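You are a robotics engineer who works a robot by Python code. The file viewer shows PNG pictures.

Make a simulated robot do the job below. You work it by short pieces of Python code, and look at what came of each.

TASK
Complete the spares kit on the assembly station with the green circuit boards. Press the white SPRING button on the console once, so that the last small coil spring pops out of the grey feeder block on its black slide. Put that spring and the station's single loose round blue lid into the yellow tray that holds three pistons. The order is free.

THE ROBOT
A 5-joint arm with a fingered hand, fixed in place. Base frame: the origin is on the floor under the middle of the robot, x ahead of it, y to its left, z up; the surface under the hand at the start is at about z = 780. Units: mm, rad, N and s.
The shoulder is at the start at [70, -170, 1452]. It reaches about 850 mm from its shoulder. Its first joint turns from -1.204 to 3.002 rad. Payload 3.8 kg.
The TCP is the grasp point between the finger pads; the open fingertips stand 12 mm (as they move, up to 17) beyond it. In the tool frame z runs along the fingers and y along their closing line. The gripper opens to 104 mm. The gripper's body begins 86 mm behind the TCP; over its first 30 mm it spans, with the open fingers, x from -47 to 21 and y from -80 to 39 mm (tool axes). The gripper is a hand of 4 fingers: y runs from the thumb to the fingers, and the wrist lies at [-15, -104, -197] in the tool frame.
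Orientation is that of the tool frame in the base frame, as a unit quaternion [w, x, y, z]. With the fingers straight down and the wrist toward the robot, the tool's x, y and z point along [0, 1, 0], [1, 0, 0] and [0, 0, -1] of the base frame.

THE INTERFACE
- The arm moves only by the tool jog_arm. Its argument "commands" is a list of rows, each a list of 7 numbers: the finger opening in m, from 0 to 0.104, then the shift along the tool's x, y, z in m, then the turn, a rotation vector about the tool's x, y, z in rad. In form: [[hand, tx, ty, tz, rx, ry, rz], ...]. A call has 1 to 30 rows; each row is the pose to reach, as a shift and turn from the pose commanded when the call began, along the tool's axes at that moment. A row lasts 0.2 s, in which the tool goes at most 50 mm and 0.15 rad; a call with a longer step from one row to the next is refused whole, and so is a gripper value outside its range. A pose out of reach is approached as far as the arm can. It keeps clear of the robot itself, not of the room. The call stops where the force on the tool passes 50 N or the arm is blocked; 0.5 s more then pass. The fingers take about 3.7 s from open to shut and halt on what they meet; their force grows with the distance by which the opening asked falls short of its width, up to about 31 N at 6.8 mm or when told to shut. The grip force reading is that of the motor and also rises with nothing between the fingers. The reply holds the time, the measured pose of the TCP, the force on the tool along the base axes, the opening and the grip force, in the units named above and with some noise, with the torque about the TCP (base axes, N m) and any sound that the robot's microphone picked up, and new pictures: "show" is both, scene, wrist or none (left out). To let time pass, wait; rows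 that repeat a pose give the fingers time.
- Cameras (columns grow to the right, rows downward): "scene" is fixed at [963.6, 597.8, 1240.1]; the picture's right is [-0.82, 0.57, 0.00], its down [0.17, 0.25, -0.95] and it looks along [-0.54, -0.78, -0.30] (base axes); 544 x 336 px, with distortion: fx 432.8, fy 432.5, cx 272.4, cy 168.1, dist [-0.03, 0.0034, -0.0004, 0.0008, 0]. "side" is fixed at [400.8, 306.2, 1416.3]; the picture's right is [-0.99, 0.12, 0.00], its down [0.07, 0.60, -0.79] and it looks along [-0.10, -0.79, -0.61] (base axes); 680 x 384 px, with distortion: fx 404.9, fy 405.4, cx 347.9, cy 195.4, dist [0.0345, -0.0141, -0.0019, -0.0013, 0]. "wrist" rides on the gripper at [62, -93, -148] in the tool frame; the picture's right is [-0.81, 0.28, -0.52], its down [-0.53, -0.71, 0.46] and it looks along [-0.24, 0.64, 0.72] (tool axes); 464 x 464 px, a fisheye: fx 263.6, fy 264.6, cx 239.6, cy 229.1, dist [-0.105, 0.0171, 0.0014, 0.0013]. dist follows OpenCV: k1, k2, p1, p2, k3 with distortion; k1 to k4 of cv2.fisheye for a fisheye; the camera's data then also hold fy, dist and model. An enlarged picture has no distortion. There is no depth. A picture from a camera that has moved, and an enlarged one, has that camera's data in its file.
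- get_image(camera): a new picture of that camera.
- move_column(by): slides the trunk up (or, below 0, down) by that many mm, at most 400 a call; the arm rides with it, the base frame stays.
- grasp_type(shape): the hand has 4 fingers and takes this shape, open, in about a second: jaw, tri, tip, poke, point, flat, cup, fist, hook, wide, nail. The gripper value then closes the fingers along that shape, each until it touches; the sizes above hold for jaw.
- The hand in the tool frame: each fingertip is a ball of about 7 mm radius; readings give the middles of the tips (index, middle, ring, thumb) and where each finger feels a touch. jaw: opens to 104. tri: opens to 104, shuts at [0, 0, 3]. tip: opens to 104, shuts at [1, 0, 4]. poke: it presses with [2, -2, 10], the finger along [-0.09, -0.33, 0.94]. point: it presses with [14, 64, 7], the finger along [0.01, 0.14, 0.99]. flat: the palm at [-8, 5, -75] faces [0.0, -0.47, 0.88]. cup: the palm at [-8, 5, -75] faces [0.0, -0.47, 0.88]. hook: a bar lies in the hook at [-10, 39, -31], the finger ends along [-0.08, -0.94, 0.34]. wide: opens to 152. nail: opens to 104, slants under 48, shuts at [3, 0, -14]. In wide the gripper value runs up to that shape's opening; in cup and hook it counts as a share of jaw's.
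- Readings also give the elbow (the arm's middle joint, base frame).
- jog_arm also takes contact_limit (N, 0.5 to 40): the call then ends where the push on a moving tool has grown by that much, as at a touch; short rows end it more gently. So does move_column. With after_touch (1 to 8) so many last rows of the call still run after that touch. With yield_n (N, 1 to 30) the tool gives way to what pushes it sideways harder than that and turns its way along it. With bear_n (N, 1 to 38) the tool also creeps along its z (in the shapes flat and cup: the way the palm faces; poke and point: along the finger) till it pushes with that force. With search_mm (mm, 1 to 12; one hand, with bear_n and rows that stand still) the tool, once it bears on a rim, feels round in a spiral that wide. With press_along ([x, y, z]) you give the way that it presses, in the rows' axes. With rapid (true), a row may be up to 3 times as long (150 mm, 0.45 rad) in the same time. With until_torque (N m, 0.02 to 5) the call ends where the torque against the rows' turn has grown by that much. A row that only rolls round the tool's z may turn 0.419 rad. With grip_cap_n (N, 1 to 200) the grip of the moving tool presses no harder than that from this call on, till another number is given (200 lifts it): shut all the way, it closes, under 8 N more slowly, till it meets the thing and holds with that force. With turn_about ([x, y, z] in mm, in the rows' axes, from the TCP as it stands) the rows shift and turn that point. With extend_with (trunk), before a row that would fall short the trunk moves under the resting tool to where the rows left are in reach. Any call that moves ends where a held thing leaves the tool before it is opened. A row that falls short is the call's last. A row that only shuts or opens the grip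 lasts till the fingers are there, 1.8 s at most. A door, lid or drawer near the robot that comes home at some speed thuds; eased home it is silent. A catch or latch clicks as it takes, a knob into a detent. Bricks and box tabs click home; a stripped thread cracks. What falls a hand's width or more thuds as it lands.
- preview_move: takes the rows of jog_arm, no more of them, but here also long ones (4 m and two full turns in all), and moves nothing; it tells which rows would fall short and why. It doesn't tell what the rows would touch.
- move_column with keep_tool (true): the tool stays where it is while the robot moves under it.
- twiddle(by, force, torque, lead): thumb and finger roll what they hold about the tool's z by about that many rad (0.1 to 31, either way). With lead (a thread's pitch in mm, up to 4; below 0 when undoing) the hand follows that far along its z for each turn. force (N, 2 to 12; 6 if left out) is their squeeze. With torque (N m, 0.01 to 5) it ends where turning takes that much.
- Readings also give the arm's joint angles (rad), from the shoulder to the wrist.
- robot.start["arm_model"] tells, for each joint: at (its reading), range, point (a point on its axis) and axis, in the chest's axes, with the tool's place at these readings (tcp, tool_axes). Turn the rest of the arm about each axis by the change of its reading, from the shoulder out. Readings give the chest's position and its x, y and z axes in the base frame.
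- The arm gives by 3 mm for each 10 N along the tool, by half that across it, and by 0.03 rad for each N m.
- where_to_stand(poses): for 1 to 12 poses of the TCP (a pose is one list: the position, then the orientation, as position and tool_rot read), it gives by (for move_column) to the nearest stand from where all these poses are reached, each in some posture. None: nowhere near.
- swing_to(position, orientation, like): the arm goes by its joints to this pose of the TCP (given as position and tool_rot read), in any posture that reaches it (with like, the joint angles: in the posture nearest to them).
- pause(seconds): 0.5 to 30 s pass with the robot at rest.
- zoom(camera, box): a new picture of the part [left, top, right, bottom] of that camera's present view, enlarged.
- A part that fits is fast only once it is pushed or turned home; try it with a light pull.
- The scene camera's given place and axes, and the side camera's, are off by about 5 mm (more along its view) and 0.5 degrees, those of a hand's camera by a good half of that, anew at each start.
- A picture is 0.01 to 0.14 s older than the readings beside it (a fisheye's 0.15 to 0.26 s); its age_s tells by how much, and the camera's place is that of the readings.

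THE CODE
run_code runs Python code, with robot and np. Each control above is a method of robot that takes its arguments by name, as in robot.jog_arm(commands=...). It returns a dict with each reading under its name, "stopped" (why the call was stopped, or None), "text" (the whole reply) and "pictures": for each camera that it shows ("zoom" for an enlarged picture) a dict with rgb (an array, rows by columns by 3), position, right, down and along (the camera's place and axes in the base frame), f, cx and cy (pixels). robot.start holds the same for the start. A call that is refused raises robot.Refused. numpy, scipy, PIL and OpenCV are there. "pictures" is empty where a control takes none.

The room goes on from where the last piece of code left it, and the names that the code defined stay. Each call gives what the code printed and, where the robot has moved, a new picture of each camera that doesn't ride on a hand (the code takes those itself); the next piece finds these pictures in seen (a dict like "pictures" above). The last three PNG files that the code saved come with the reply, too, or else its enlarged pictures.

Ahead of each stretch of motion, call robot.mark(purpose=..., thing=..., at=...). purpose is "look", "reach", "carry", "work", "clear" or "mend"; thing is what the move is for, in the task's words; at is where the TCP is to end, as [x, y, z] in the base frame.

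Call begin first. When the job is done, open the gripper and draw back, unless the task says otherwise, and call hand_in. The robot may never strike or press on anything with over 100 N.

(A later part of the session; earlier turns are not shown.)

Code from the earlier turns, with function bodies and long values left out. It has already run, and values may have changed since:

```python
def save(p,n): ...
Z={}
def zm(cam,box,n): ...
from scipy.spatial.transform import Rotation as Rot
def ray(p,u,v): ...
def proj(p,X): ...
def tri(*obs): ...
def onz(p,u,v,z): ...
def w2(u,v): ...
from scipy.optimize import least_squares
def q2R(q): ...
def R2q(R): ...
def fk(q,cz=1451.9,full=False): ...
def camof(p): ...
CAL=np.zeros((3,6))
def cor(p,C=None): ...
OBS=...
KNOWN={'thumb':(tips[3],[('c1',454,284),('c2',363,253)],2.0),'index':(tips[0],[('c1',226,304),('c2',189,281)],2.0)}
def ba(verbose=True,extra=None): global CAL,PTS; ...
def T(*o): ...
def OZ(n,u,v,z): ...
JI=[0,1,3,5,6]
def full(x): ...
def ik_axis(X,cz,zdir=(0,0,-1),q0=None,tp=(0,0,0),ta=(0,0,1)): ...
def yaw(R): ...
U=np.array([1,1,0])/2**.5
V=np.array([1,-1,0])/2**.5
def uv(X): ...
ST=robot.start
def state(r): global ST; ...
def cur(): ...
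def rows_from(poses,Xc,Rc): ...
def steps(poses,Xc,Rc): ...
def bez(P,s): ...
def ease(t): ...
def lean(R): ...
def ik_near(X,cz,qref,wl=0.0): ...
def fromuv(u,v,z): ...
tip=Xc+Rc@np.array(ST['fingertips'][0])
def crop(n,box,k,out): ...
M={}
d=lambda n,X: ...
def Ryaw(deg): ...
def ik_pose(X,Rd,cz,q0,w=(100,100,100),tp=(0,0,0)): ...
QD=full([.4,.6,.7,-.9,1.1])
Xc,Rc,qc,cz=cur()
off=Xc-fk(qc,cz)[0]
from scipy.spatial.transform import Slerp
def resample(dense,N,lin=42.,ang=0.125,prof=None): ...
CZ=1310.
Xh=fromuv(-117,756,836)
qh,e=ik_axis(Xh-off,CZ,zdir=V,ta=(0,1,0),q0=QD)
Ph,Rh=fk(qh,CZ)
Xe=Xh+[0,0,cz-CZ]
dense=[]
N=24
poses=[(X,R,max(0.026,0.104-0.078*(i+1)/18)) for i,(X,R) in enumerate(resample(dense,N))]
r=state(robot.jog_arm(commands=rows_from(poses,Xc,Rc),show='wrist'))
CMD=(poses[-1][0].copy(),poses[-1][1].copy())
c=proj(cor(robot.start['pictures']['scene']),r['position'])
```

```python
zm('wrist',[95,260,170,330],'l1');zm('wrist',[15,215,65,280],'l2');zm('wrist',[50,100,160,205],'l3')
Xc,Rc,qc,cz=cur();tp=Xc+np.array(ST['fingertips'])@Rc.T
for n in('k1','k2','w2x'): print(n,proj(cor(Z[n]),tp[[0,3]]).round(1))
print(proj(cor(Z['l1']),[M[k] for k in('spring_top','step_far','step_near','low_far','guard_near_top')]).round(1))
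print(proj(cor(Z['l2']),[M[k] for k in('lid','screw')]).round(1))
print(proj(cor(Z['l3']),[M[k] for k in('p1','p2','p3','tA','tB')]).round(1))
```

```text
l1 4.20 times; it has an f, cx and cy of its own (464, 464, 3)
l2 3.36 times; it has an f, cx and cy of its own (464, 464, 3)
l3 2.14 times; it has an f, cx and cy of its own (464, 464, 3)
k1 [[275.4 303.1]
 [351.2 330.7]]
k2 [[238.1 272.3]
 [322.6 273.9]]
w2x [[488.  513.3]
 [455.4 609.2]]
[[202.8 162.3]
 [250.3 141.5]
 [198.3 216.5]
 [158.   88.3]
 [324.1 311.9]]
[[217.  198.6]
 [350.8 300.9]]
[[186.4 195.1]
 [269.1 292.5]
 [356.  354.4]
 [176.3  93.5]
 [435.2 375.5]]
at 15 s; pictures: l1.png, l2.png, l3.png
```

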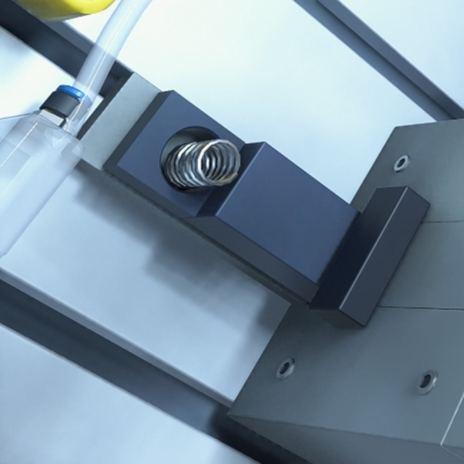

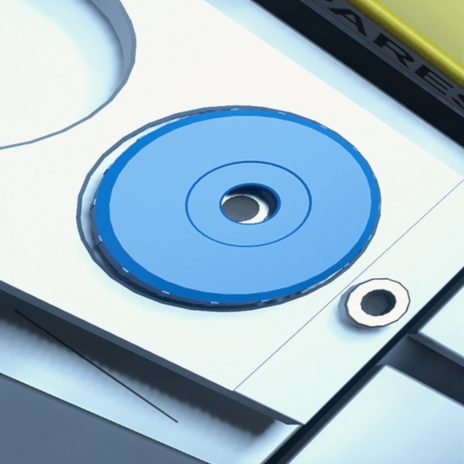

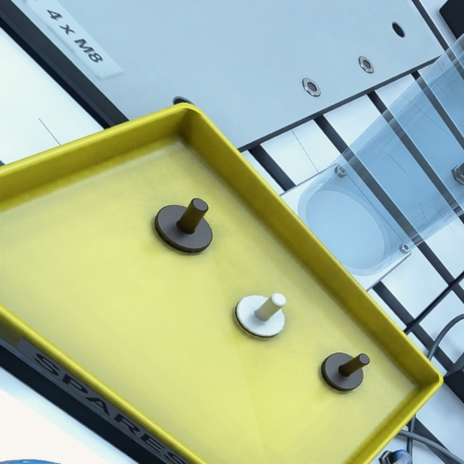

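```python
zm('wrist',[200,230,280,330],'l4')
OBS.update({'spring_top':[('i1',287,181),('i2',204,116),('l1',219,162)],
'step_far':[('i1',276,153),('i2',174,106),('l1',264,142)],'step_near':[('i1',338,183),('i2',257,112),('l1',215,215)],
'low_far':[('i1',209,227),('i2',138,174),('l1',173,90)],
'guard_near_top':[('i1',449,76),('i2',327,6),('l1',339,308)],
'blk_corner':[('i3',534,183),('i2',366,202),('l2',304,424),('d1',171,412)],
'p1':[('j1',208,193),('j2',171,166),('l3',199.5,204.5)],'p2':[('j1',307,147),('j2',236,129),('l3',279,299.5)],'p3':[('j1',373,91),('j2',262,92),('l3',364,359.5)]})
OBS['lid']=[('i3',320,192),('i2',185,221),('d1',215.5,273),('l2',250,204)]
OBS['screw']=[('i3',429,137),('i2',250,181),('d1',240,363.5),('l2',378,302.5)]
OBS['fs1'].append(('l1',427,381));OBS['fs3'].append(('l1',285,368));OBS['fs4'].append(('l1',401,162));OBS['fbot'].append(('l1',227,415))
KNOWN.update({'i2':(tp[0],[('k1',277,305),('k2',239,273)],0.8),'t2':(tp[3],[('k1',353,335),('k2',324,276)],0.8),'i1':(tip,[('f1',313,220),('f2',270,177)],1.2)})
ba()
print(proj(cor(Z['l4']),tp[[0,3]]).round(1),proj(Z['l4'],tp[[0,3]]).round(1))
for n in ('w0','w1','w2'): print(n,Z[n]['position'])
print(Xc+Rc@[62,-93,-148],[Z[n]['position'] for n in('l1','l2','l3','l4')])
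```

```text
l4 4.30 times; it has an f, cx and cy of its own (464, 464, 3)
cost 25.17241102969495
[[-4.2  0.6 -2.1]
 [-1.   0.3  2.6]
 [-1.6 -1.1  1.4]] [[-0.17  0.07 -0.18]
 [ 0.21 -0.01 -0.38]
 [-0.19  0.33 -0.22]]
white [ 362.3 -173.5  658.2] [0.3, 0.5, 0.2, 0.7]
blue [ 323.4 -212.2  658.2] [0.4, 0.2, 0.5, 0.3]
yellow [ 284.6 -251.1  658.4] [0.1, 0.3, 0.2, 0.4]
black [ 245.6 -290.1  658.4] [0.3, 0.7, 0.4, 0.7]
green [ 206.5 -329.4  658.2] [0.5, 0.5, 0.5]
lid [ 502.1 -510.7  818.1] [0.2, 0.2, 0.9, 0.9]
screw [ 478.2 -529.1  817.8] [0.1, 0.2, 0.7, 0.7]
hole1 [ 326.1 -685.2  832.4] [0.2, 0.3, 0.1]
hole2 [ 326.1 -685.4  818.2] [0.2, 0.1, 0.1]
knob [ 348.7 -693.6  886.2] [0.2, 0.2, 0.0]
fcorner [ 360.5 -651.2  881.3] [0.2, 0.2, 0.1]
fcorner2 [ 382.7 -628.5  881.9] [0.2, 0.1, 0.1]
fs1 [ 391.8 -638.4  852.5] [0.1, 0.1, 0.1]
fs2 [ 436.1 -682.   852.3] [0.2, 0.2]
fs3 [ 391.5 -638.4  794. ] [0.3, 0.1, 0.2]
fs4 [ 436. -682.  794.] [0.1, 0.1, 0.2]
fbot [ 382.1 -629.7  778.8] [0.2, 0.2, 0.3]
pocket [ 450.5 -621.8  791.6] [0.2, 0.2]
disp1 [ 376.6 -201.5  650.3] [0.4, 0.6, 0.7]
disp2 [ 401.9 -227.5  649.7] [0.2, 0.2, 0.3]
spring_top [ 448.8 -623.3  801.4] [0.3, 0.2, 0.1]
step_far [ 451.3 -636.1  801.1] [0.1, 0.1, 0.0]
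step_near [ 436.1 -620.8  801.1] [0.2, 0.2, 0.1]
low_far [ 468.7 -619.3  791.5] [0.1, 0.1, 0.0]
guard_near_top [ 407.1 -640.   818.4] [0.2, 0.1, 0.1]
blk_corner [ 455.  -517.   811.7] [0.1, 0.1, 0.8, 0.9]
p1 [ 632.9 -566.4  817.7] [0.2, 0.1, 0.1]
p2 [ 597.2 -593.4  818.4] [0.2, 0.1, 0.1]
p3 [ 573.7 -629.7  820. ] [0.2, 0.1, 0.1]
[[246.9 114. ]
 [176.9 325.9]] [[244.8 110.6]
 [174.6 320.2]]
w0 [ 254.4 -424.1 1140.2]
w1 [ 272.9 -111.   836.7]
w2 [ 467.5 -470.6 1084. ]
[ 468.62538809 -470.42903337 1084.01809852] [array([ 467.5, -470.6, 1084. ]), array([ 467.5, -470.6, 1084. ]), array([ 467.5, -470.6, 1084. ]), array([ 467.5, -470.6, 1084. ])]
at 15 s; pictures: l4.png
```

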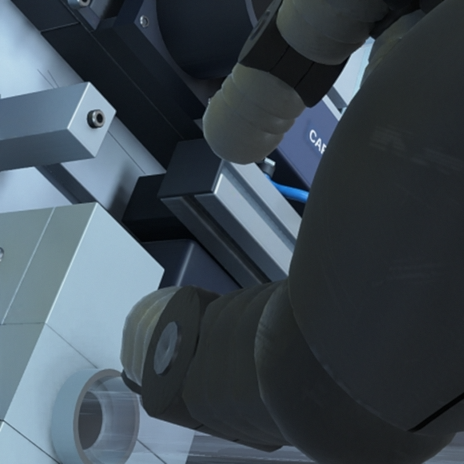

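```python
robot.mark(purpose='reach',thing='small coil spring',at=[450,-622,803])
r=state(robot.move_column(by=-142));print(r['text'])
zm('wrist',[180,235,270,330],'m1');zm('side',[262,135,332,185],'m2');zm('scene',[168,155,214,192],'m3')
Xc,Rc,qc,cz=cur();tp=Xc+np.array(ST['fingertips'])@Rc.T;print([uv(t) for t in tp])
for n in('m1','m2','m3'): print(n,proj(cor(Z[n]),list(tp[[0,3]])+[PTS[k] for k in('spring_top','step_far','step_near','low_far')]).round(1))
```

```text
time: 17.7
position: [450.5, -619.7, 834.4]
tool_rot: [0.08, 0.903, 0.373, -0.198]
force: [0.0, -0.2, -0.4]
ft_torque: [-0.02, -0.01, 0.03]
width: 26.4
grasp_force: 0.1
shape: tip
fingertips: [[0.1, 20.0, 3.9], [-8.4, -4.0, -47.0], [-24.8, -6.4, -54.9], [0.1, -21.0, 3.1]]
joint angles: [0.269, 0.719, 0.0, 1.087, 0.0, -1.103, 0.536]
elbow: [165.3, -392.0, 1072.2]
trunk travel left (down, up): [-763.0, 177.0]
chest position: [-0.9, 0.7, 1310.6]
chest axes: [[1.0, 0.0, 0.0001], [0.0, 1.0, 0.0], [-0.0001, 0.0, 1.0]]
m1 4.45 times; it has an f, cx and cy of its own (464, 464, 3)
m2 7.72 times; it has an f, cx and cy of its own (385, 680, 3)
m3 8.96 times; it has an f, cx and cy of its own (333, 544, 3)
[array([-121.2,  776.7,  830.7]), array([-107.7,  752.9,  880.6]), array([-119.3,  750.5,  894.7]), array([-120.8,  735.7,  831.6])]
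m1 [[327.3  97.5]
 [256.7 316. ]
 [166.4 211.1]
 [209.1 183.4]
 [167.5 288.4]
 [ 91.3 107.1]]
m2 [[237.3 170.8]
 [320.9 209. ]
 [287.  256.4]
 [279.6 237.6]
 [323.3 258.7]
 [232.7 289.6]]
m3 [[180.6 118. ]
 [291.4 123.1]
 [237.8 198.9]
 [216.4 191.2]
 [274.3 195.2]
 [191.1 238.8]]
at 18 s; pictures: scene, side, m1.png, m2.png, m3.png
```

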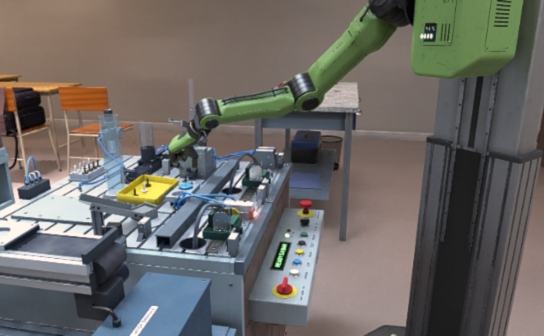

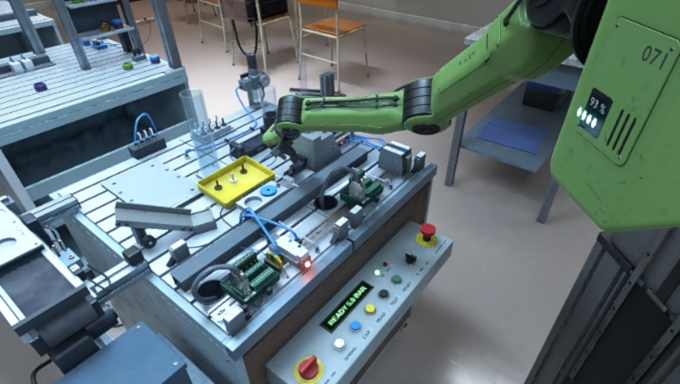

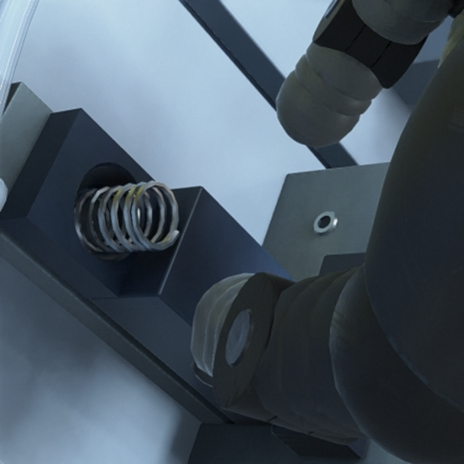

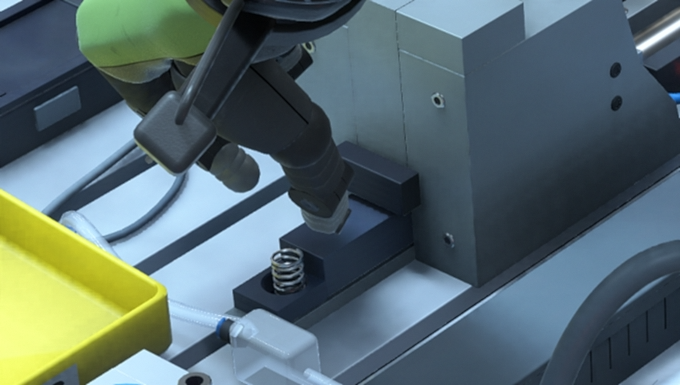

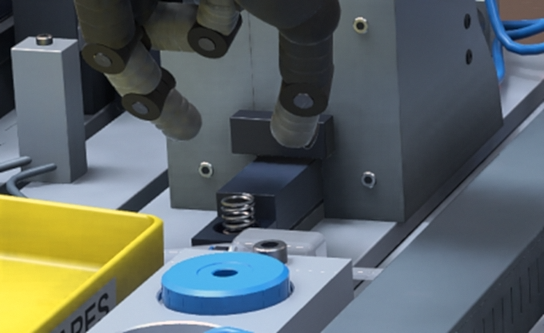

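```python
STN={}
def stkey(p): return tuple(np.round(np.array(p['position'])/1.0,1))
def cor(p,C=None):
    C=CAL if C is None else C
    c=C[camof(p)]+(STN.get(stkey(p),np.zeros(6)) if camof(p)==2 else 0);B=np.array([p['right'],p['down'],p['along']],float).T
    q=dict(p);q['position']=np.array(p['position'])+B@c[:3];B2=B@Rot.from_rotvec(c[3:]).as_matrix()
    q['right'],q['down'],q['along']=B2.T;return q
def ba(show=()):
    global CAL,PTS,STN
    names=list(OBS)
    P0=np.array([tri(*[(cor(Z[n]),u,v) for n,u,v in OBS[k]])[0] for k in names])
    keys=sorted({stkey(Z[n]) for k in names for n,u,v in OBS[k] if camof(Z[n])==2});ns=len(keys)
    L=[]
    def add(n,u,v,pi,X,sig):
        p=Z[n];o,d=ray(p,u,v);B=np.array([p['right'],p['down'],p['along']],float).T
        L.append((camof(p),keys.index(stkey(p)) if camof(p)==2 else ns,o,B,np.linalg.solve(B,d),pi,X,sig))
    for i,k in enumerate(names):
        for n,u,v in OBS[k]: add(n,u,v,i,np.zeros(3),.4)
    for k,(X,ob,s) in KNOWN.items():
        for n,u,v in ob: add(n,u,v,len(names),X,s)
    ci,si,O,B,D,pi,XK,SG=[np.array(a) for a in zip(*L)]
    def res(x):
        C=x[:18].reshape(3,6);S=x[18:18+6*ns].reshape(ns,6);PP=x[18+6*ns:].reshape(-1,3);P=dict(zip(names,PP));r=[]
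        for i in range(3):
            s=1 if i<2 else .55
            r+=list(C[i,:3]/(np.array([4,4,7])*s))+list(C[i,3:]/(0.007*s))
        r+=list((S/[.6,.6,.6,.0025,.0025,.0025]).ravel())
        c=C[ci]+np.vstack([S,np.zeros(6)])[si]
        o=O+np.einsum('nij,nj->ni',B,c[:,:3]);dd=np.einsum('nij,nj->ni',B,Rot.from_rotvec(c[:,3:]).apply(D));dd/=np.linalg.norm(dd,axis=1)[:,None]
        X=np.vstack([PP,np.zeros(3)])[pi]+XK
        r+=list((np.cross(X-o,dd)/SG[:,None]).ravel())
        zb=[P[k][2] for k in('white','blue','yellow','black','green')]
        r+=list((np.array(zb)-np.mean(zb))/.4)
        r+=[(P['fs1'][2]-P['fs2'][2])/.4,(P['fs3'][2]-P['fs4'][2])/.4]
        r+=list((P['fs1']-P['fs3'])[:2]/.5)+list((P['fs2']-P['fs4'])[:2]/.5)
        return np.array(r)
    s=least_squares(res,np.r_[CAL.ravel(),np.zeros(6*ns),P0.ravel()],x_scale=np.r_[np.tile([1,1,1,.001,.001,.001],3+ns),np.ones(P0.size)],loss='soft_l1',f_scale=2)
    CAL=s.x[:18].reshape(3,6);STN=dict(zip(keys,s.x[18:18+6*ns].reshape(ns,6)));PTS=dict(zip(names,s.x[18+6*ns:].reshape(-1,3)))
    print('cost',s.cost);print(CAL[:,:3].round(1),np.degrees(CAL[:,3:]).round(2))
    for k in show: print(k,PTS[k].round(1),uv(PTS[k]),tri(*[(cor(Z[n]),u,v) for n,u,v in OBS[k]])[1])
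for k,o in {'spring_top':(156,215),'step_far':(202,187),'step_near':(158,295),'low_far':(82,108),'fs4':(325,222)}.items(): OBS[k].append(('m1',)+o)
OBS['idx3']=[('m1',315,107),('m2',240,173),('m3',182,121)]
OBS['thb3']=[('m2',323,213),('m3',292,127)]
OBS['step_bot']=[('i1',340,214),('i2',257,146),('m1',119,296)]
for k in('i2','t2','i1'): KNOWN[k]=(KNOWN[k][0],KNOWN[k][1],1.5)
ba(['spring_top','step_far','step_near','low_far','step_bot','idx3','thb3','lid','blk_corner','fbot','white'])
print([uv(t) for t in tp[[0,3]]])
print('spring bottom ring', [uv(OZ('m1',97,220,z)) for z in (784,786,788,790)])
```

```text
cost 28.494447737353347
[[-2.4 -0.2 -1.3]
 [-2.1  0.5  3.1]
 [ 0.2 -0.4  3.4]] [[-0.24 -0.06 -0.01]
 [ 0.18  0.02 -0.2 ]
 [-0.05  0.05  0.01]]
spring_top [ 449.4 -622.7  801.4] [-122.6  758.1  801.4] [0.2, 0.2, 0.1, 0.2]
step_far [ 451.8 -635.5  801.3] [-129.8  768.9  801.3] [0.1, 0.1, 0.1, 0.1]
step_near [ 436.6 -620.3  801.1] [-129.9  747.3  801.1] [0.2, 0.2, 0.1, 0.2]
low_far [ 469.3 -618.7  791.7] [-105.6  769.4  791.7] [0.2, 0.2, 0.1, 0.3]
step_bot [ 436.9 -620.   792.2] [-129.5  747.4  792.2] [0.1, 0.2, 0.2]
idx3 [ 463.1 -635.1  829.3] [-121.6  776.6  829.3] [0.3, 0.1, 0.1]
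thb3 [ 434.8 -605.7  829.8] [-120.8  735.8  829.8] [0.2, 0.2]
lid [ 502.5 -511.2  817.8] [ -6.2 716.7 817.8] [0.1, 0.2, 0.2, 0.3]
blk_corner [ 455.3 -517.4  811.3] [-43.9 687.9 811.3] [0.1, 0.1, 0.2, 0.3]
fbot [ 382.9 -628.8  778.8] [-173.9  715.4  778.8] [0.2, 0.2, 0.2]
white [ 363.4 -174.2  657. ] [133.8 380.1 657. ] [0.1, 0.4, 0.2, 0.5]
[array([-121.2,  776.7,  830.7]), array([-120.8,  735.7,  831.6])]
spring bottom ring [array([-124.7,  760. ,  784. ]), array([-123.2,  758.9,  786. ]), array([-121.6,  757.6,  788. ]), array([-120.1,  756.5,  790. ])]
at 18 s; pictures: none, as the robot has not moved
```

```python
TP=np.array([0.3,-0.3,4.5])   # the pinch point in the tool frame
def model_now():
    Xc,Rc,qc,cz=cur();P,R=fk(qc,cz);return Xc,Rc,qc,cz,P,R
Xc,Rc,qc,cz,Pm,Rm=model_now()
print('model vs measured',Xc-Pm,Rot.from_matrix(Rm.T@Rc).as_rotvec(),Rot.from_matrix(CMD[1].T@Rc).as_rotvec())
dl=fromuv(-1.2,1.7,-31.2);poses=[];q=qc
for s,sx in zip((.12,.36,.62,.82,.94,1),(.3,.7,1,1,1,1)):
    q,e=ik_axis(Pm+Rm@TP+dl*[sx,sx,s],cz,zdir=Rm[:,1],ta=(0,1,0),q0=q,tp=TP);P,R=fk(q,cz);poses.append((P,R,0.019))
r=state(robot.jog_arm(commands=rows_from(poses,Pm,Rm),contact_limit=3));print(r['text'])
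zm('wrist',[195,240,265,320],'n1');zm('side',[267,147,322,187],'n2');zm('scene',[172,163,210,192],'n3')
Xc,Rc,qc,cz=cur();tp=Xc+np.array(ST['fingertips'])@Rc.T;print([uv(t) for t in tp[[0,3]]])
```

```text
model vs measured [-0.80687814  0.6704765  -0.1464192 ] [-0.00281886 -0.00099702 -0.00102724] [0.00404425 0.00036814 0.00107249]
time: 19.6
position: [451.0, -622.0, 803.8]
tool_rot: [0.073, 0.907, 0.375, -0.178]
force: [0.5, 0.3, 0.3]
ft_torque: [-0.02, -0.01, -0.05]
width: 18.4
grasp_force: 0.1
shape: tip
fingertips: [[-0.2, 16.2, 4.0], [-9.0, -2.8, -47.6], [-25.0, -7.7, -56.2], [0.0, -17.3, 3.9]]
joint angles: [0.291, 0.691, 0.0, 0.958, 0.0, -0.969, 0.548]
elbow: [173.7, -384.4, 1066.2]
joints allow a turn about the tool's z of: [0.0, 0.0]
trunk travel left (down, up): [-763.0, 177.0]
chest position: [-0.7, 0.4, 1310.6]
chest axes: [[1.0, 0.0, -0.0001], [0.0, 1.0, 0.0003], [0.0001, -0.0003, 1.0]]
n1 5.39 times; it has an f, cx and cy of its own (464, 464, 3)
n2 9.65 times; it has an f, cx and cy of its own (385, 680, 3)
n3 11.45 times; it has an f, cx and cy of its own (333, 544, 3)
[array([-122.6,  774.9,  800.2]), array([-122.4,  741.4,  800.2])]
at 20 s; pictures: scene, side, n1.png, n2.png, n3.png
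```

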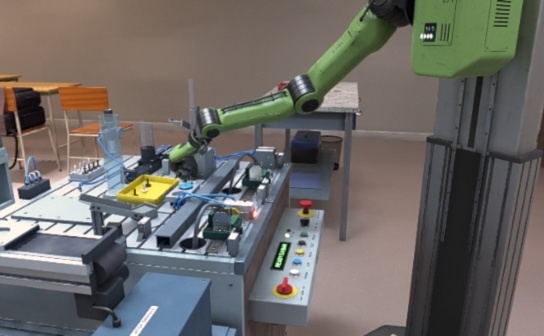

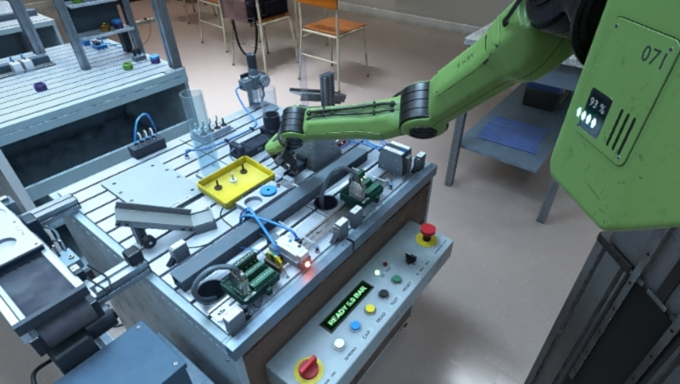

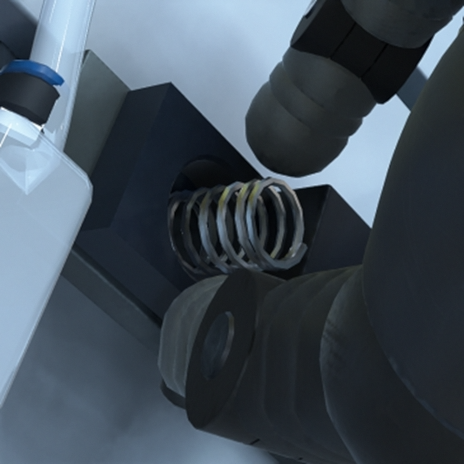

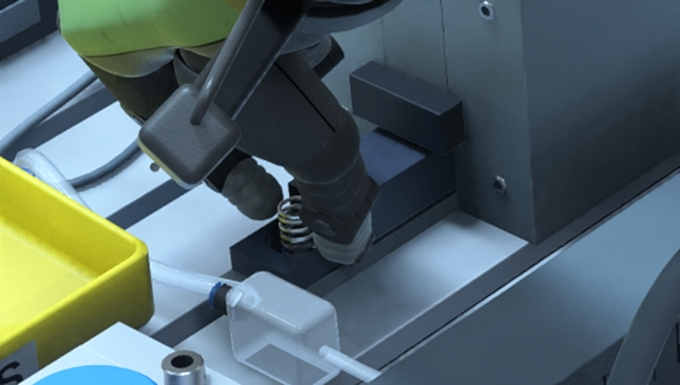

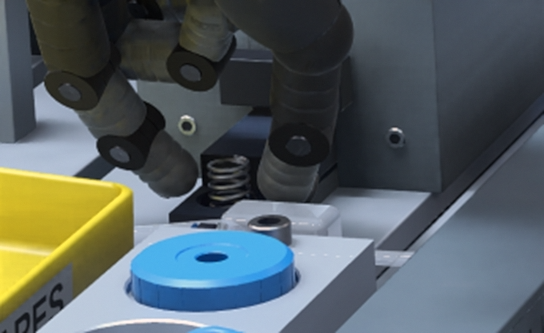

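```python
for k,o in {'spring_top':(276,223),'step_far':(329,185),'low_far':(171,82)}.items(): OBS[k].append(('n1',)+o)
OBS['idx4']=[('n1',291,130),('n2',259,196),('n3',174,174)]
OBS['thb4']=[('n2',339,241),('n3',285,181)]
ba(['spring_top','idx4','thb4','low_far'])
mid=(PTS['idx4']+PTS['thb4'])/2;dd=uv(mid-PTS['spring_top']);print(dd)
if abs(dd[0])<1.3 and abs(dd[1])<1.5 and -4.2<dd[2]<-2:
    r=state(robot.jog_arm(commands=[[0,0,0,0,0,0,0]],grip_cap_n=5));print(r['text'])
    zm('wrist',[195,240,265,320],'o1');zm('side',[267,147,322,187],'o2');zm('scene',[172,163,210,192],'o3')
```

```text
cost 30.394474074999994
[[-2.3 -0.3 -1.2]
 [-1.8  0.6  3.1]
 [ 0.2 -0.2  3.4]] [[-0.24 -0.07 -0.01]
 [ 0.17  0.01 -0.18]
 [-0.04  0.06  0.01]]
spring_top [ 449.4 -622.9  801.3] [-122.7  758.2  801.3] [0.2, 0.3, 0.1, 0.2, 0.1]
idx4 [ 460.4 -635.6  796.9] [-123.9  774.9  796.9] [0.2, 0.5, 0.3]
thb4 [ 438.5 -609.9  797.5] [-121.2  741.4  797.5] [0.2, 0.2]
low_far [ 469.4 -618.9  791.7] [-105.7  769.5  791.7] [0.2, 0.2, 0.2, 0.2, 0.2]
[ 0.1 -0.1 -4.2]
at 20 s; pictures: none, as the robot has not moved
```

```python
Xc,Rc,qc,cz=cur();up=Rc.T@np.array([0,0,0.8])/1000
r=state(robot.jog_arm(commands=[[0,*map(float,up),0,0,0]]*2,grip_cap_n=5));print(r['text'])
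zm('wrist',[195,240,265,320],'o1');zm('side',[267,147,322,187],'o2');zm('scene',[172,163,210,192],'o3')
```

```text
time: 20.9
position: [452.1, -621.2, 804.3]
tool_rot: [0.073, 0.907, 0.375, -0.178]
force: [1.4, 0.7, 1.7]
ft_torque: [-0.04, 0.0, -0.01]
width: 4.6
grasp_force: 5.4
shape: tip
fingertips: [[0.7, 9.5, 4.2], [-8.2, -3.1, -53.4], [-24.5, -6.7, -61.5], [0.0, -13.2, 3.4]]
touch: [[2.0, 6.3, 6.0], -, -, [-0.6, -7.7, 4.0]]
joint angles: [0.29, 0.693, 0.0, 0.965, 0.0, -0.974, 0.548]
elbow: [173.7, -384.4, 1066.2]
joints allow a turn about the tool's z of: [0.0, 0.0]
trunk travel left (down, up): [-763.0, 177.0]
chest position: [-0.9, 0.8, 1310.6]
chest axes: [[1.0, 0.0001, 0.0001], [-0.0001, 1.0, -0.0001], [-0.0001, 0.0001, 1.0]]
o1 5.39 times; it has an f, cx and cy of its own (464, 464, 3)
o2 9.65 times; it has an f, cx and cy of its own (385, 680, 3)
o3 11.45 times; it has an f, cx and cy of its own (333, 544, 3)
at 21 s; pictures: scene, side, o1.png, o2.png, o3.png
```

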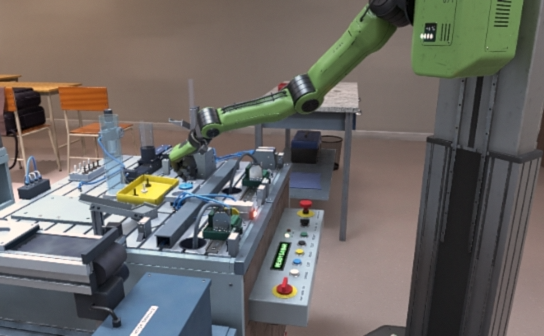

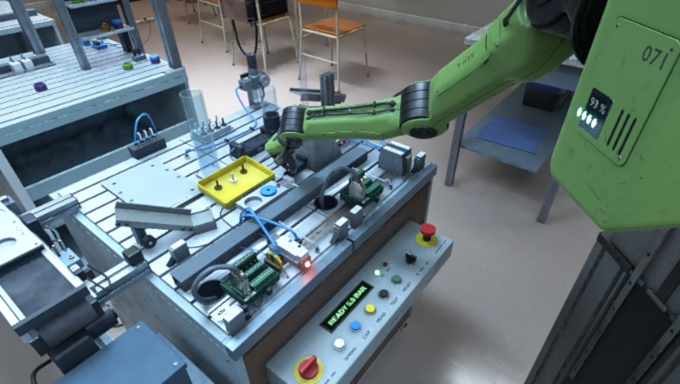

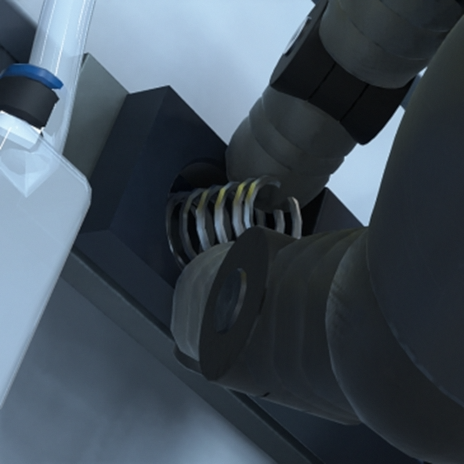

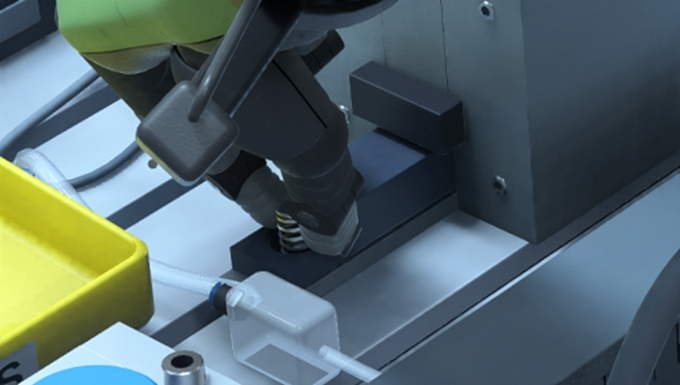

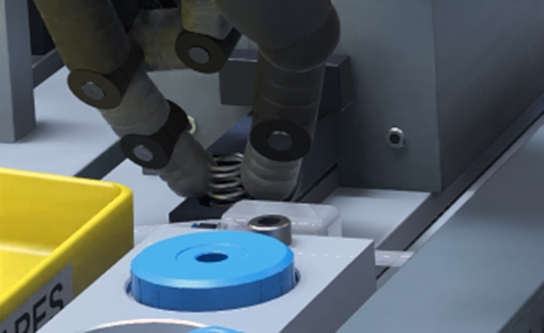

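```python
Xc,Rc,qc,cz,Pm,Rm=model_now()
def ontool(n,u,v,x,Xc,Rc):
    o,d=ray(cor(Z[n]),u,v);o=Rc.T@(o-Xc);d=Rc.T@d;return (o+d*(x-o[0])/d[0]).round(1)
for k,(u,v,x) in {'iPIP':(92,90,14),'iDIP':(142,153,10),'tIP':(279,139,10),'mDIP':(197,54,0)}.items(): print(k,ontool('o3',u,v,x,Xc,Rc))
AX=Rm.T@np.array([0,0,-1.]);G_X,G_R=Xc.copy(),Rc.copy()
SB=Rc.T@(np.array([*PTS['spring_top'][:2],787.])-Xc);print('spring bottom in tool',SB)
robot.mark(purpose='carry',thing='small coil spring',at=[float(a) for a in fromuv(-30,799,807)])
poses=[];q=qc
for h in (3,9,17,25,31):
    q,e=ik_axis(Pm+Rm@TP+fromuv(h*0.04,0,h),cz,zdir=(0,0,-1),ta=AX,q0=q,tp=TP);P,R=fk(q,cz);poses.append((P,R,0.0))
r=state(robot.jog_arm(commands=rows_from(poses,Pm,Rm)));print(r['text'])
zm('wrist',[195,240,265,320],'p1');zm('side',[262,135,332,185],'p2');zm('scene',[168,155,214,192],'p3')
```

```text
iPIP [ 14.   25.2 -33.3]
iDIP [10.  17.7 -8.2]
tIP [ 10.  -23.2 -16.4]
mDIP [ -0.   -0.5 -36.3]
spring bottom in tool [ 3.64829812 -0.68813742 17.19596994]
time: 22.3
position: [452.9, -621.3, 834.4]
tool_rot: [0.065, 0.923, 0.334, -0.18]
force: [0.1, 0.2, 0.0]
ft_torque: [-0.02, 0.0, -0.01]
width: 6.3
grasp_force: 4.6
shape: tip
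fingertips: [[0.8, 10.0, 5.6], [-8.3, -2.4, -56.6], [-24.7, -5.4, -64.2], [-0.2, -12.0, 2.7]]
touch: [[0.6, 5.0, 3.8], -, -, [0.0, -6.9, 2.8]]
joint angles: [0.302, 0.716, 0.0, 1.051, 0.0, -1.124, 0.606]
elbow: [173.9, -391.0, 1075.3]
joints allow a turn about the tool's z of: [0.0, 0.0]
trunk travel left (down, up): [-763.0, 177.0]
chest position: [-0.8, 0.4, 1310.6]
chest axes: [[1.0, -0.0001, 0.0], [0.0001, 1.0, 0.0002], [0.0, -0.0002, 1.0]]
p1 5.39 times; it has an f, cx and cy of its own (464, 464, 3)
p2 7.72 times; it has an f, cx and cy of its own (385, 680, 3)
p3 8.96 times; it has an f, cx and cy of its own (333, 544, 3)
at 22 s; pictures: scene, side, p1.png, p2.png, p3.png
```

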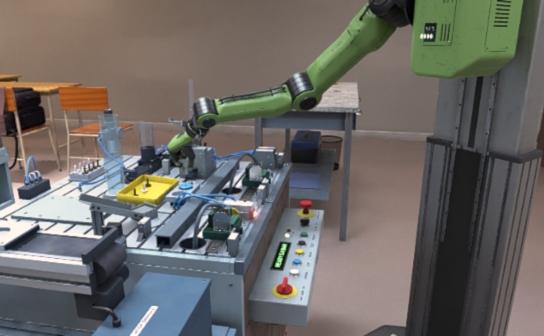

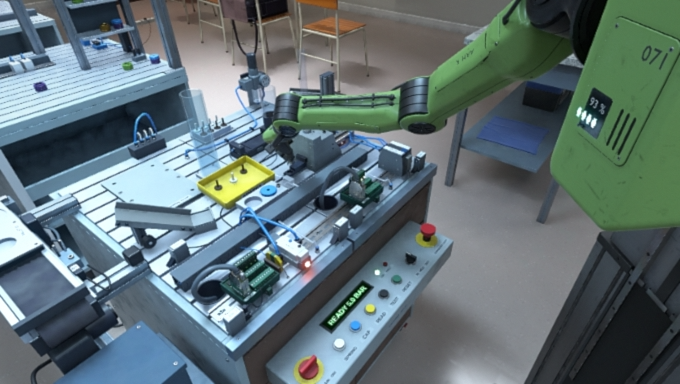

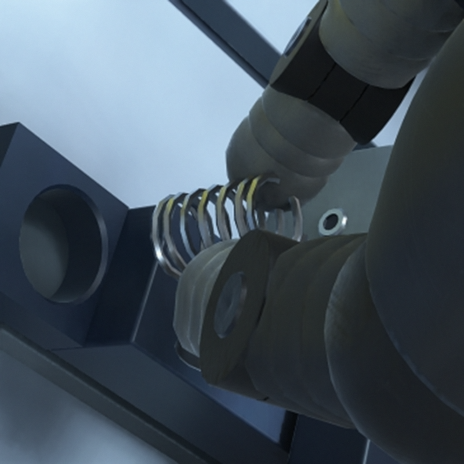

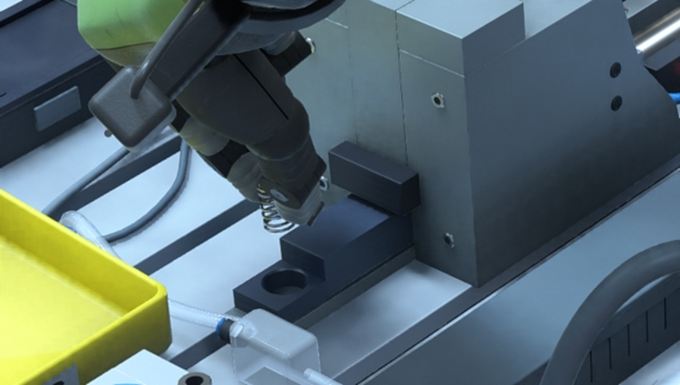

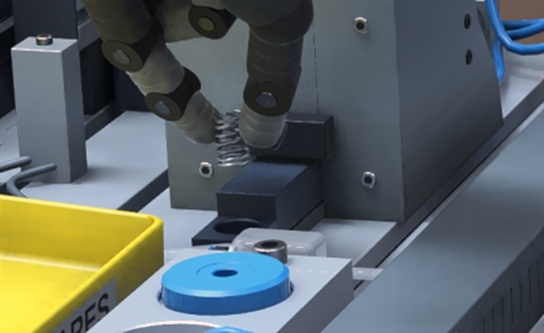

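```python
OBS['fs4'].append(('p1',332,222));OBS['low_far'].append(('p1',20,122));OBS['step_near'].append(('p1',132,343))
OBS['sb']=[('p1',176,236),('p2',279,222),('p3',235,160)];OBS['st']=[('p1',277,220),('p3',226,116)]
OBS.update({'tA':[('j1',84,210),('j2',44,199)],'tB':[('j1',393,37),('j2',235,68)],'tC':[('j1',577,145),('j2',482,101)],'tD':[('j1',268,337),('j2',318,240)],
 'p2b':[('j1',316,190),('j2',238.5,179),('l3',261,314.5)],'p3b':[('j1',381,134),('j2',265,139),('l3',343.5,370.5)]})
ba(['sb','st','tA','tB','tC','tD','p1','p2','p3','p2b','p3b'])
rim=np.array([PTS[k] for k in('tA','tB','tC','tD')]);cf=np.linalg.lstsq(np.c_[rim[:,:2],np.ones(4)],rim[:,2],rcond=None)[0]
rimz=lambda X: cf@[X[0],X[1],1];NT=np.array([-cf[0],-cf[1],1]);NT/=np.linalg.norm(NT);print('normal',NT@U,NT@V,[rimz(PTS[k])-PTS[k][2] for k in('p2b','p3b')])
Xc,Rc,qc,cz,Pm,Rm=model_now()
ax=PTS['sb']-PTS['st'];print('len',np.linalg.norm(ax));ax/=np.linalg.norm(ax);AX2=Rc.T@ax;SB=Rc.T@(PTS['sb']+0.6*ax-Xc);print(AX,AX2,SB)
Xs=fromuv(-32,798,0);Xs[2]=rimz(Xs)-21.5
for nm,a,zd in(('normal',AX2,-NT),('vert',AX2,(0,0,-1)),('asis',AX,(0,0,-1))):
    q,e=ik_axis(Xs-(Xc-Pm),cz,zdir=zd,ta=a,q0=qc,tp=SB);P,R=fk(q,cz)
    print(nm,round(e,2),q[JI].round(2),'yaw',yaw(R),'lean',lean(R),'spring vs normal',np.degrees(np.arccos(-(R@AX2)@NT)),[uv(P+R@t) for t in([0,18,-8],[4,25,-33],[0,-23,-16],[-10,30,-25],[-28,30,-28])])
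```

```text
cost 52.505512673363896
[[-1.2  0.6 -1.1]
 [-1.6  1.8  3.2]
 [ 0.3 -0.1  3.6]] [[-0.19 -0.12  0.03]
 [ 0.23 -0.   -0.15]
 [-0.1  -0.01 -0.01]]
sb [ 450.9 -619.6  817.3] [-119.3  757.   817.3] [0.8, 1.0, 0.3]
st [ 451.6 -621.5  832.7] [-120.2  758.8  832.7] [0.9, 0.9]
tA [ 682.6 -568.3  813.8] [ 80.9 884.5 813.8] [0.5, 0.5]
tB [ 570.  -676.4  817.8] [-75.2 881.4 817.8] [0.1, 0.1]
tC [ 490.3 -593.9  810.7] [-73.2 766.6 810.7] [0.2, 0.2]
tD [ 603.1 -486.3  806.2] [ 82.6 770.3 806.2] [0.1, 0.1]
p1 [ 633.3 -566.8  818.3] [ 47.  848.6 818.3] [0.1, 0.2, 0.1]
p2 [ 597.5 -593.7  818.9] [  2.7 842.4 818.9] [0.1, 0.0, 0.2]
p3 [ 574.  -629.9  820.5] [-39.5 851.2 820.5] [0.2, 0.0, 0.2]
p2b [ 598.1 -594.8  796.9] [  2.4 843.5 796.9] [0.2, 0.1, 0.2]
p3b [ 574.4 -630.3  799.1] [-39.5 851.8 799.1] [0.3, 0.1, 0.2]
normal 0.028631302734735374 -0.06358829510013024 [np.float64(16.393066687872874), np.float64(15.940973554448647)]
len 15.522829573656795
[ 3.77211641e-01 -1.49752039e-04  9.26127163e-01] [ 0.41362368 -0.12387494  0.9019814 ] [ 6.24221606 -2.66254973 16.547143  ]
code28:13: RuntimeWarning: invalid value encountered in arccos
  print(nm,round(e,2),q[JI].round(2),'yaw',yaw(R),'lean',lean(R),'spring vs normal',np.degrees(np.arccos(-(R@AX2)@NT)),[uv(P+R@t) for t in([0,18,-8],[4,25,-33],[0,-23,-16],[-10,30,-25],[-28,30,-28])])
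normal 0.0 [ 0.31  0.61  0.93 -0.54  0.14] yaw -13.599795927621054 lean 29.373480661507582 spring vs normal nan [array([-18.3, 809.8, 818.6]), array([ -3.4, 805. , 839.7]), array([-36.8, 772.4, 818.9]), array([-14.6, 817.7, 840. ]), array([-27.9, 823.7, 850.9])]
vert 0.0 [ 0.37  0.6   0.89 -0.63  0.19] yaw -20.12295069487749 lean 25.58024187688936 spring vs normal 3.998795697070905 [array([-20.5, 812.9, 818.2]), array([ -5.9, 810.9, 840. ]), array([-35. , 773.7, 820.4]), array([-18.3, 822.3, 839.2]), array([-32.6, 827.5, 849.3])]
asis 0.0 [ 0.54  0.58  0.71 -0.75  0.18] yaw -27.971822431170043 lean 22.16106091730929 spring vs normal 11.326847858242287 [array([-22.6, 817.7, 816. ]), array([ -8. , 820.6, 837.7]), array([-31.7, 777.6, 823.4]), array([-21.8, 830. , 835.5]), array([-36.7, 834.6, 845.1])]
at 22 s; pictures: none, as the robot has not moved
```

```python
off=Xc-Pm;S0=Pm+Rm@SB
Xs=fromuv(-34,803,0);Xs[2]=rimz(Xs)-21
S1=Xs-off+[0,0,7]
a0=Rm@AX2;dense=[];q=qc
for s in np.linspace(0,1,31):
    X=bez([S0,S0+fromuv(15,5,24),S1+[0,0,58],S1+[0,0,35],S1],s)
    q,e=ik_axis(X,cz,zdir=a0*(1-s)+s*np.array([0,0,-1]),ta=AX2,q0=q,tp=SB);dense.append(fk(q,cz))
poses=[(P,R,0.0) for P,R in resample(dense,11)]
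for P,R,g in poses: print(uv(P+R@SB+off),uv(P+R@[0,-14,10]+off))
print(steps(poses,Pm,Rm))
robot.mark(purpose='carry',thing='small coil spring',at=[float(a) for a in poses[-1][0]+off-[0,0,7]])
r=state(robot.jog_arm(commands=rows_from(poses,Pm,Rm)));print(r['text'])
zm('wrist',[150,200,290,340],'q1');zm('side',[215,145,295,200],'q2');zm('scene',[135,160,195,205],'q3')
```

```text
[-116.8  757.9  820. ] [-119.1  746.2  828.4]
[-108.5  761.7  826.9] [-111.3  750.1  835.2]
[-94.9 768.8 834.1] [-98.3 757.2 842.2]
[-81.1 776.3 838.5] [-85.2 764.9 846.4]
[-67.4 783.9 840.6] [-72.3 772.6 848.3]
[-54.4 791.3 839.6] [-60.  780.2 847.2]
[-43.2 797.7 834.3] [-49.5 786.9 841.7]
[-36.2 801.7 822.8] [-43.1 791.2 830.1]
[-34.2 802.9 809.6] [-41.6 792.6 816.8]
[-34.  803.  800.8] [-41.6 792.9 807.9]
[-34.  803.  797.7] [-41.7 792.9 804.8]
(np.float64(17.006896919112908), 0.06767505268817137)
time: 24.8
position: [545.2, -590.8, 815.3]
tool_rot: [0.17, 0.812, 0.541, -0.14]
force: [0.7, -1.0, -0.3]
ft_torque: [0.01, -0.01, -0.01]
width: 6.3
grasp_force: 5.3
shape: tip
fingertips: [[0.8, 10.0, 5.6], [-8.3, -2.4, -56.6], [-24.7, -5.4, -64.2], [-0.2, -12.0, 2.7]]
touch: [[1.9, 4.5, 3.8], -, -, [-0.1, -5.3, 3.5]]
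joint angles: [0.389, 0.611, 0.0, 0.881, 0.0, -0.644, 0.199]
elbow: [203.8, -362.6, 1065.6]
joints allow a turn about the tool's z of: [0.0, 0.0]
trunk travel left (down, up): [-763.0, 177.0]
chest position: [-0.9, 0.3, 1310.6]
chest axes: [[1.0, 0.0, 0.0], [0.0, 1.0, 0.0003], [0.0, -0.0003, 1.0]]
q1 2.92 times; it has an f, cx and cy of its own (464, 464, 3)
q2 7.02 times; it has an f, cx and cy of its own (385, 680, 3)
q3 7.37 times; it has an f, cx and cy of its own (333, 544, 3)
at 25 s; pictures: scene, side, q1.png, q2.png, q3.png
```

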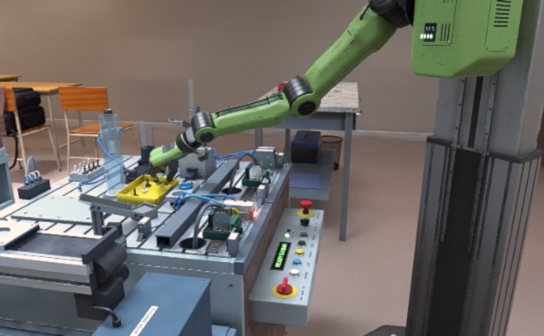

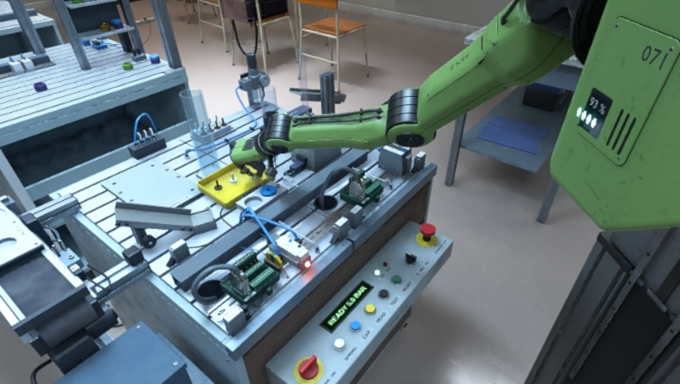

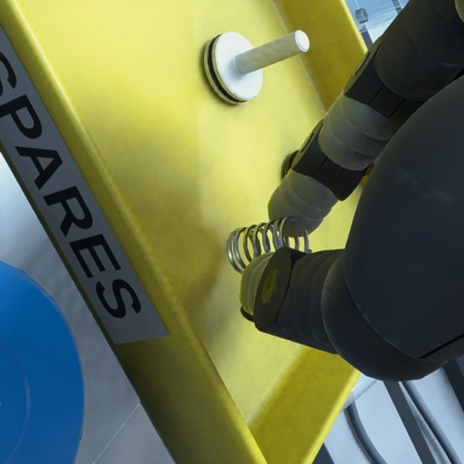

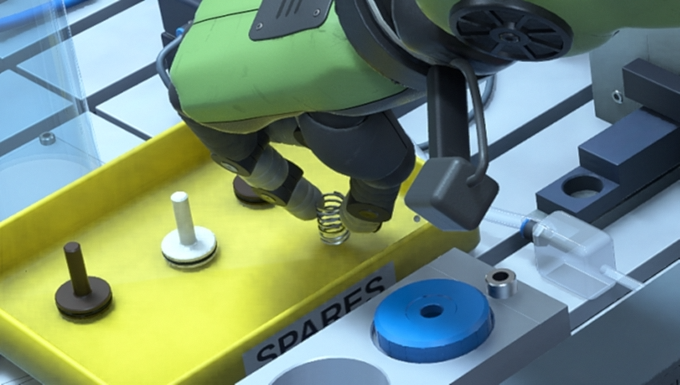

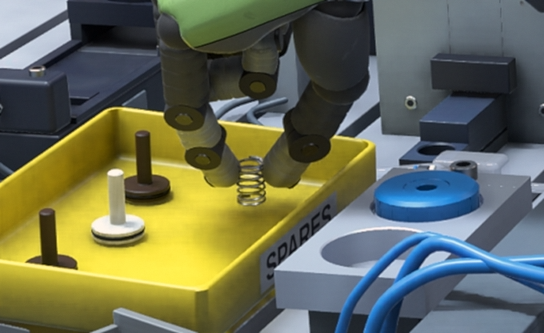

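```python
OBS['p2'].append(('q1',302,41));OBS['p2b'].append(('q1',239,65));OBS['sb2']=[('q1',243,250),('q2',335,235),('q3',251,199)]
OBS.pop('sb');OBS.pop('st')
ba(['sb2','p2b','p2'])
floorz=lambda X: rimz(X)-(rimz(PTS['p2b'])-PTS['p2b'][2]+5)
gap=PTS['sb2'][2]-0.6-floorz(PTS['sb2']);print('gap',gap)
Xc,Rc,qc,cz,Pm,Rm=model_now();poses=[];q=qc
for h in (0.35*gap,0.65*gap,0.85*gap,gap+0.2):
    q,e=ik_axis(Pm+Rm@SB-[0,0,h],cz,zdir=Rm@AX2,ta=AX2,q0=q,tp=SB);P,R=fk(q,cz);poses.append((P,R,0.0))
r=state(robot.jog_arm(commands=rows_from(poses,Pm,Rm),contact_limit=1.5));print(r['text'])
zm('wrist',[150,200,290,340],'r1');zm('side',[215,145,295,200],'r2');zm('scene',[135,160,195,205],'r3')
```

```text
cost 50.962481943330644
[[-1.5  0.3 -1.6]
 [-1.9  1.8  2.6]
 [ 0.   0.2  3.2]] [[-0.2  -0.1   0.  ]
 [ 0.23  0.01 -0.19]
 [-0.05  0.07  0.03]]
sb2 [ 544.  -593.6  796.9] [-35.1 804.4 796.9] [1.3, 0.7, 0.6]
p2b [ 598.2 -594.9  796.4] [  2.3 843.7 796.4] [0.2, 0.1, 0.3, 0.4]
p2 [ 597.6 -593.9  818.4] [  2.6 842.5 818.4] [0.3, 0.3, 0.1, 0.5]
gap 6.232027834190944
time: 26.1
position: [545.1, -590.8, 808.9]
tool_rot: [0.17, 0.81, 0.543, -0.14]
force: [0.7, 0.5, 0.6]
ft_torque: [-0.03, 0.02, -0.02]
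width: 6.3
grasp_force: 4.9
shape: tip
fingertips: [[0.8, 10.0, 5.6], [-8.3, -2.4, -56.6], [-24.7, -5.4, -64.2], [-0.2, -12.0, 2.7]]
touch: [[1.2, 5.2, 4.3], -, -, [-0.3, -6.3, 2.5]]
joint angles: [0.396, 0.606, 0.0, 0.853, 0.0, -0.616, 0.188]
elbow: [204.8, -361.3, 1065.8]
joints allow a turn about the tool's z of: [0.0, 0.0]
trunk travel left (down, up): [-763.0, 177.0]
chest position: [-0.9, 0.5, 1310.6]
chest axes: [[1.0, 0.0, 0.0001], [0.0, 1.0, 0.0001], [-0.0001, -0.0001, 1.0]]
r1 2.92 times; it has an f, cx and cy of its own (464, 464, 3)
r2 7.02 times; it has an f, cx and cy of its own (385, 680, 3)
r3 7.37 times; it has an f, cx and cy of its own (333, 544, 3)
at 26 s; pictures: scene, side, r1.png, r2.png, r3.png
```

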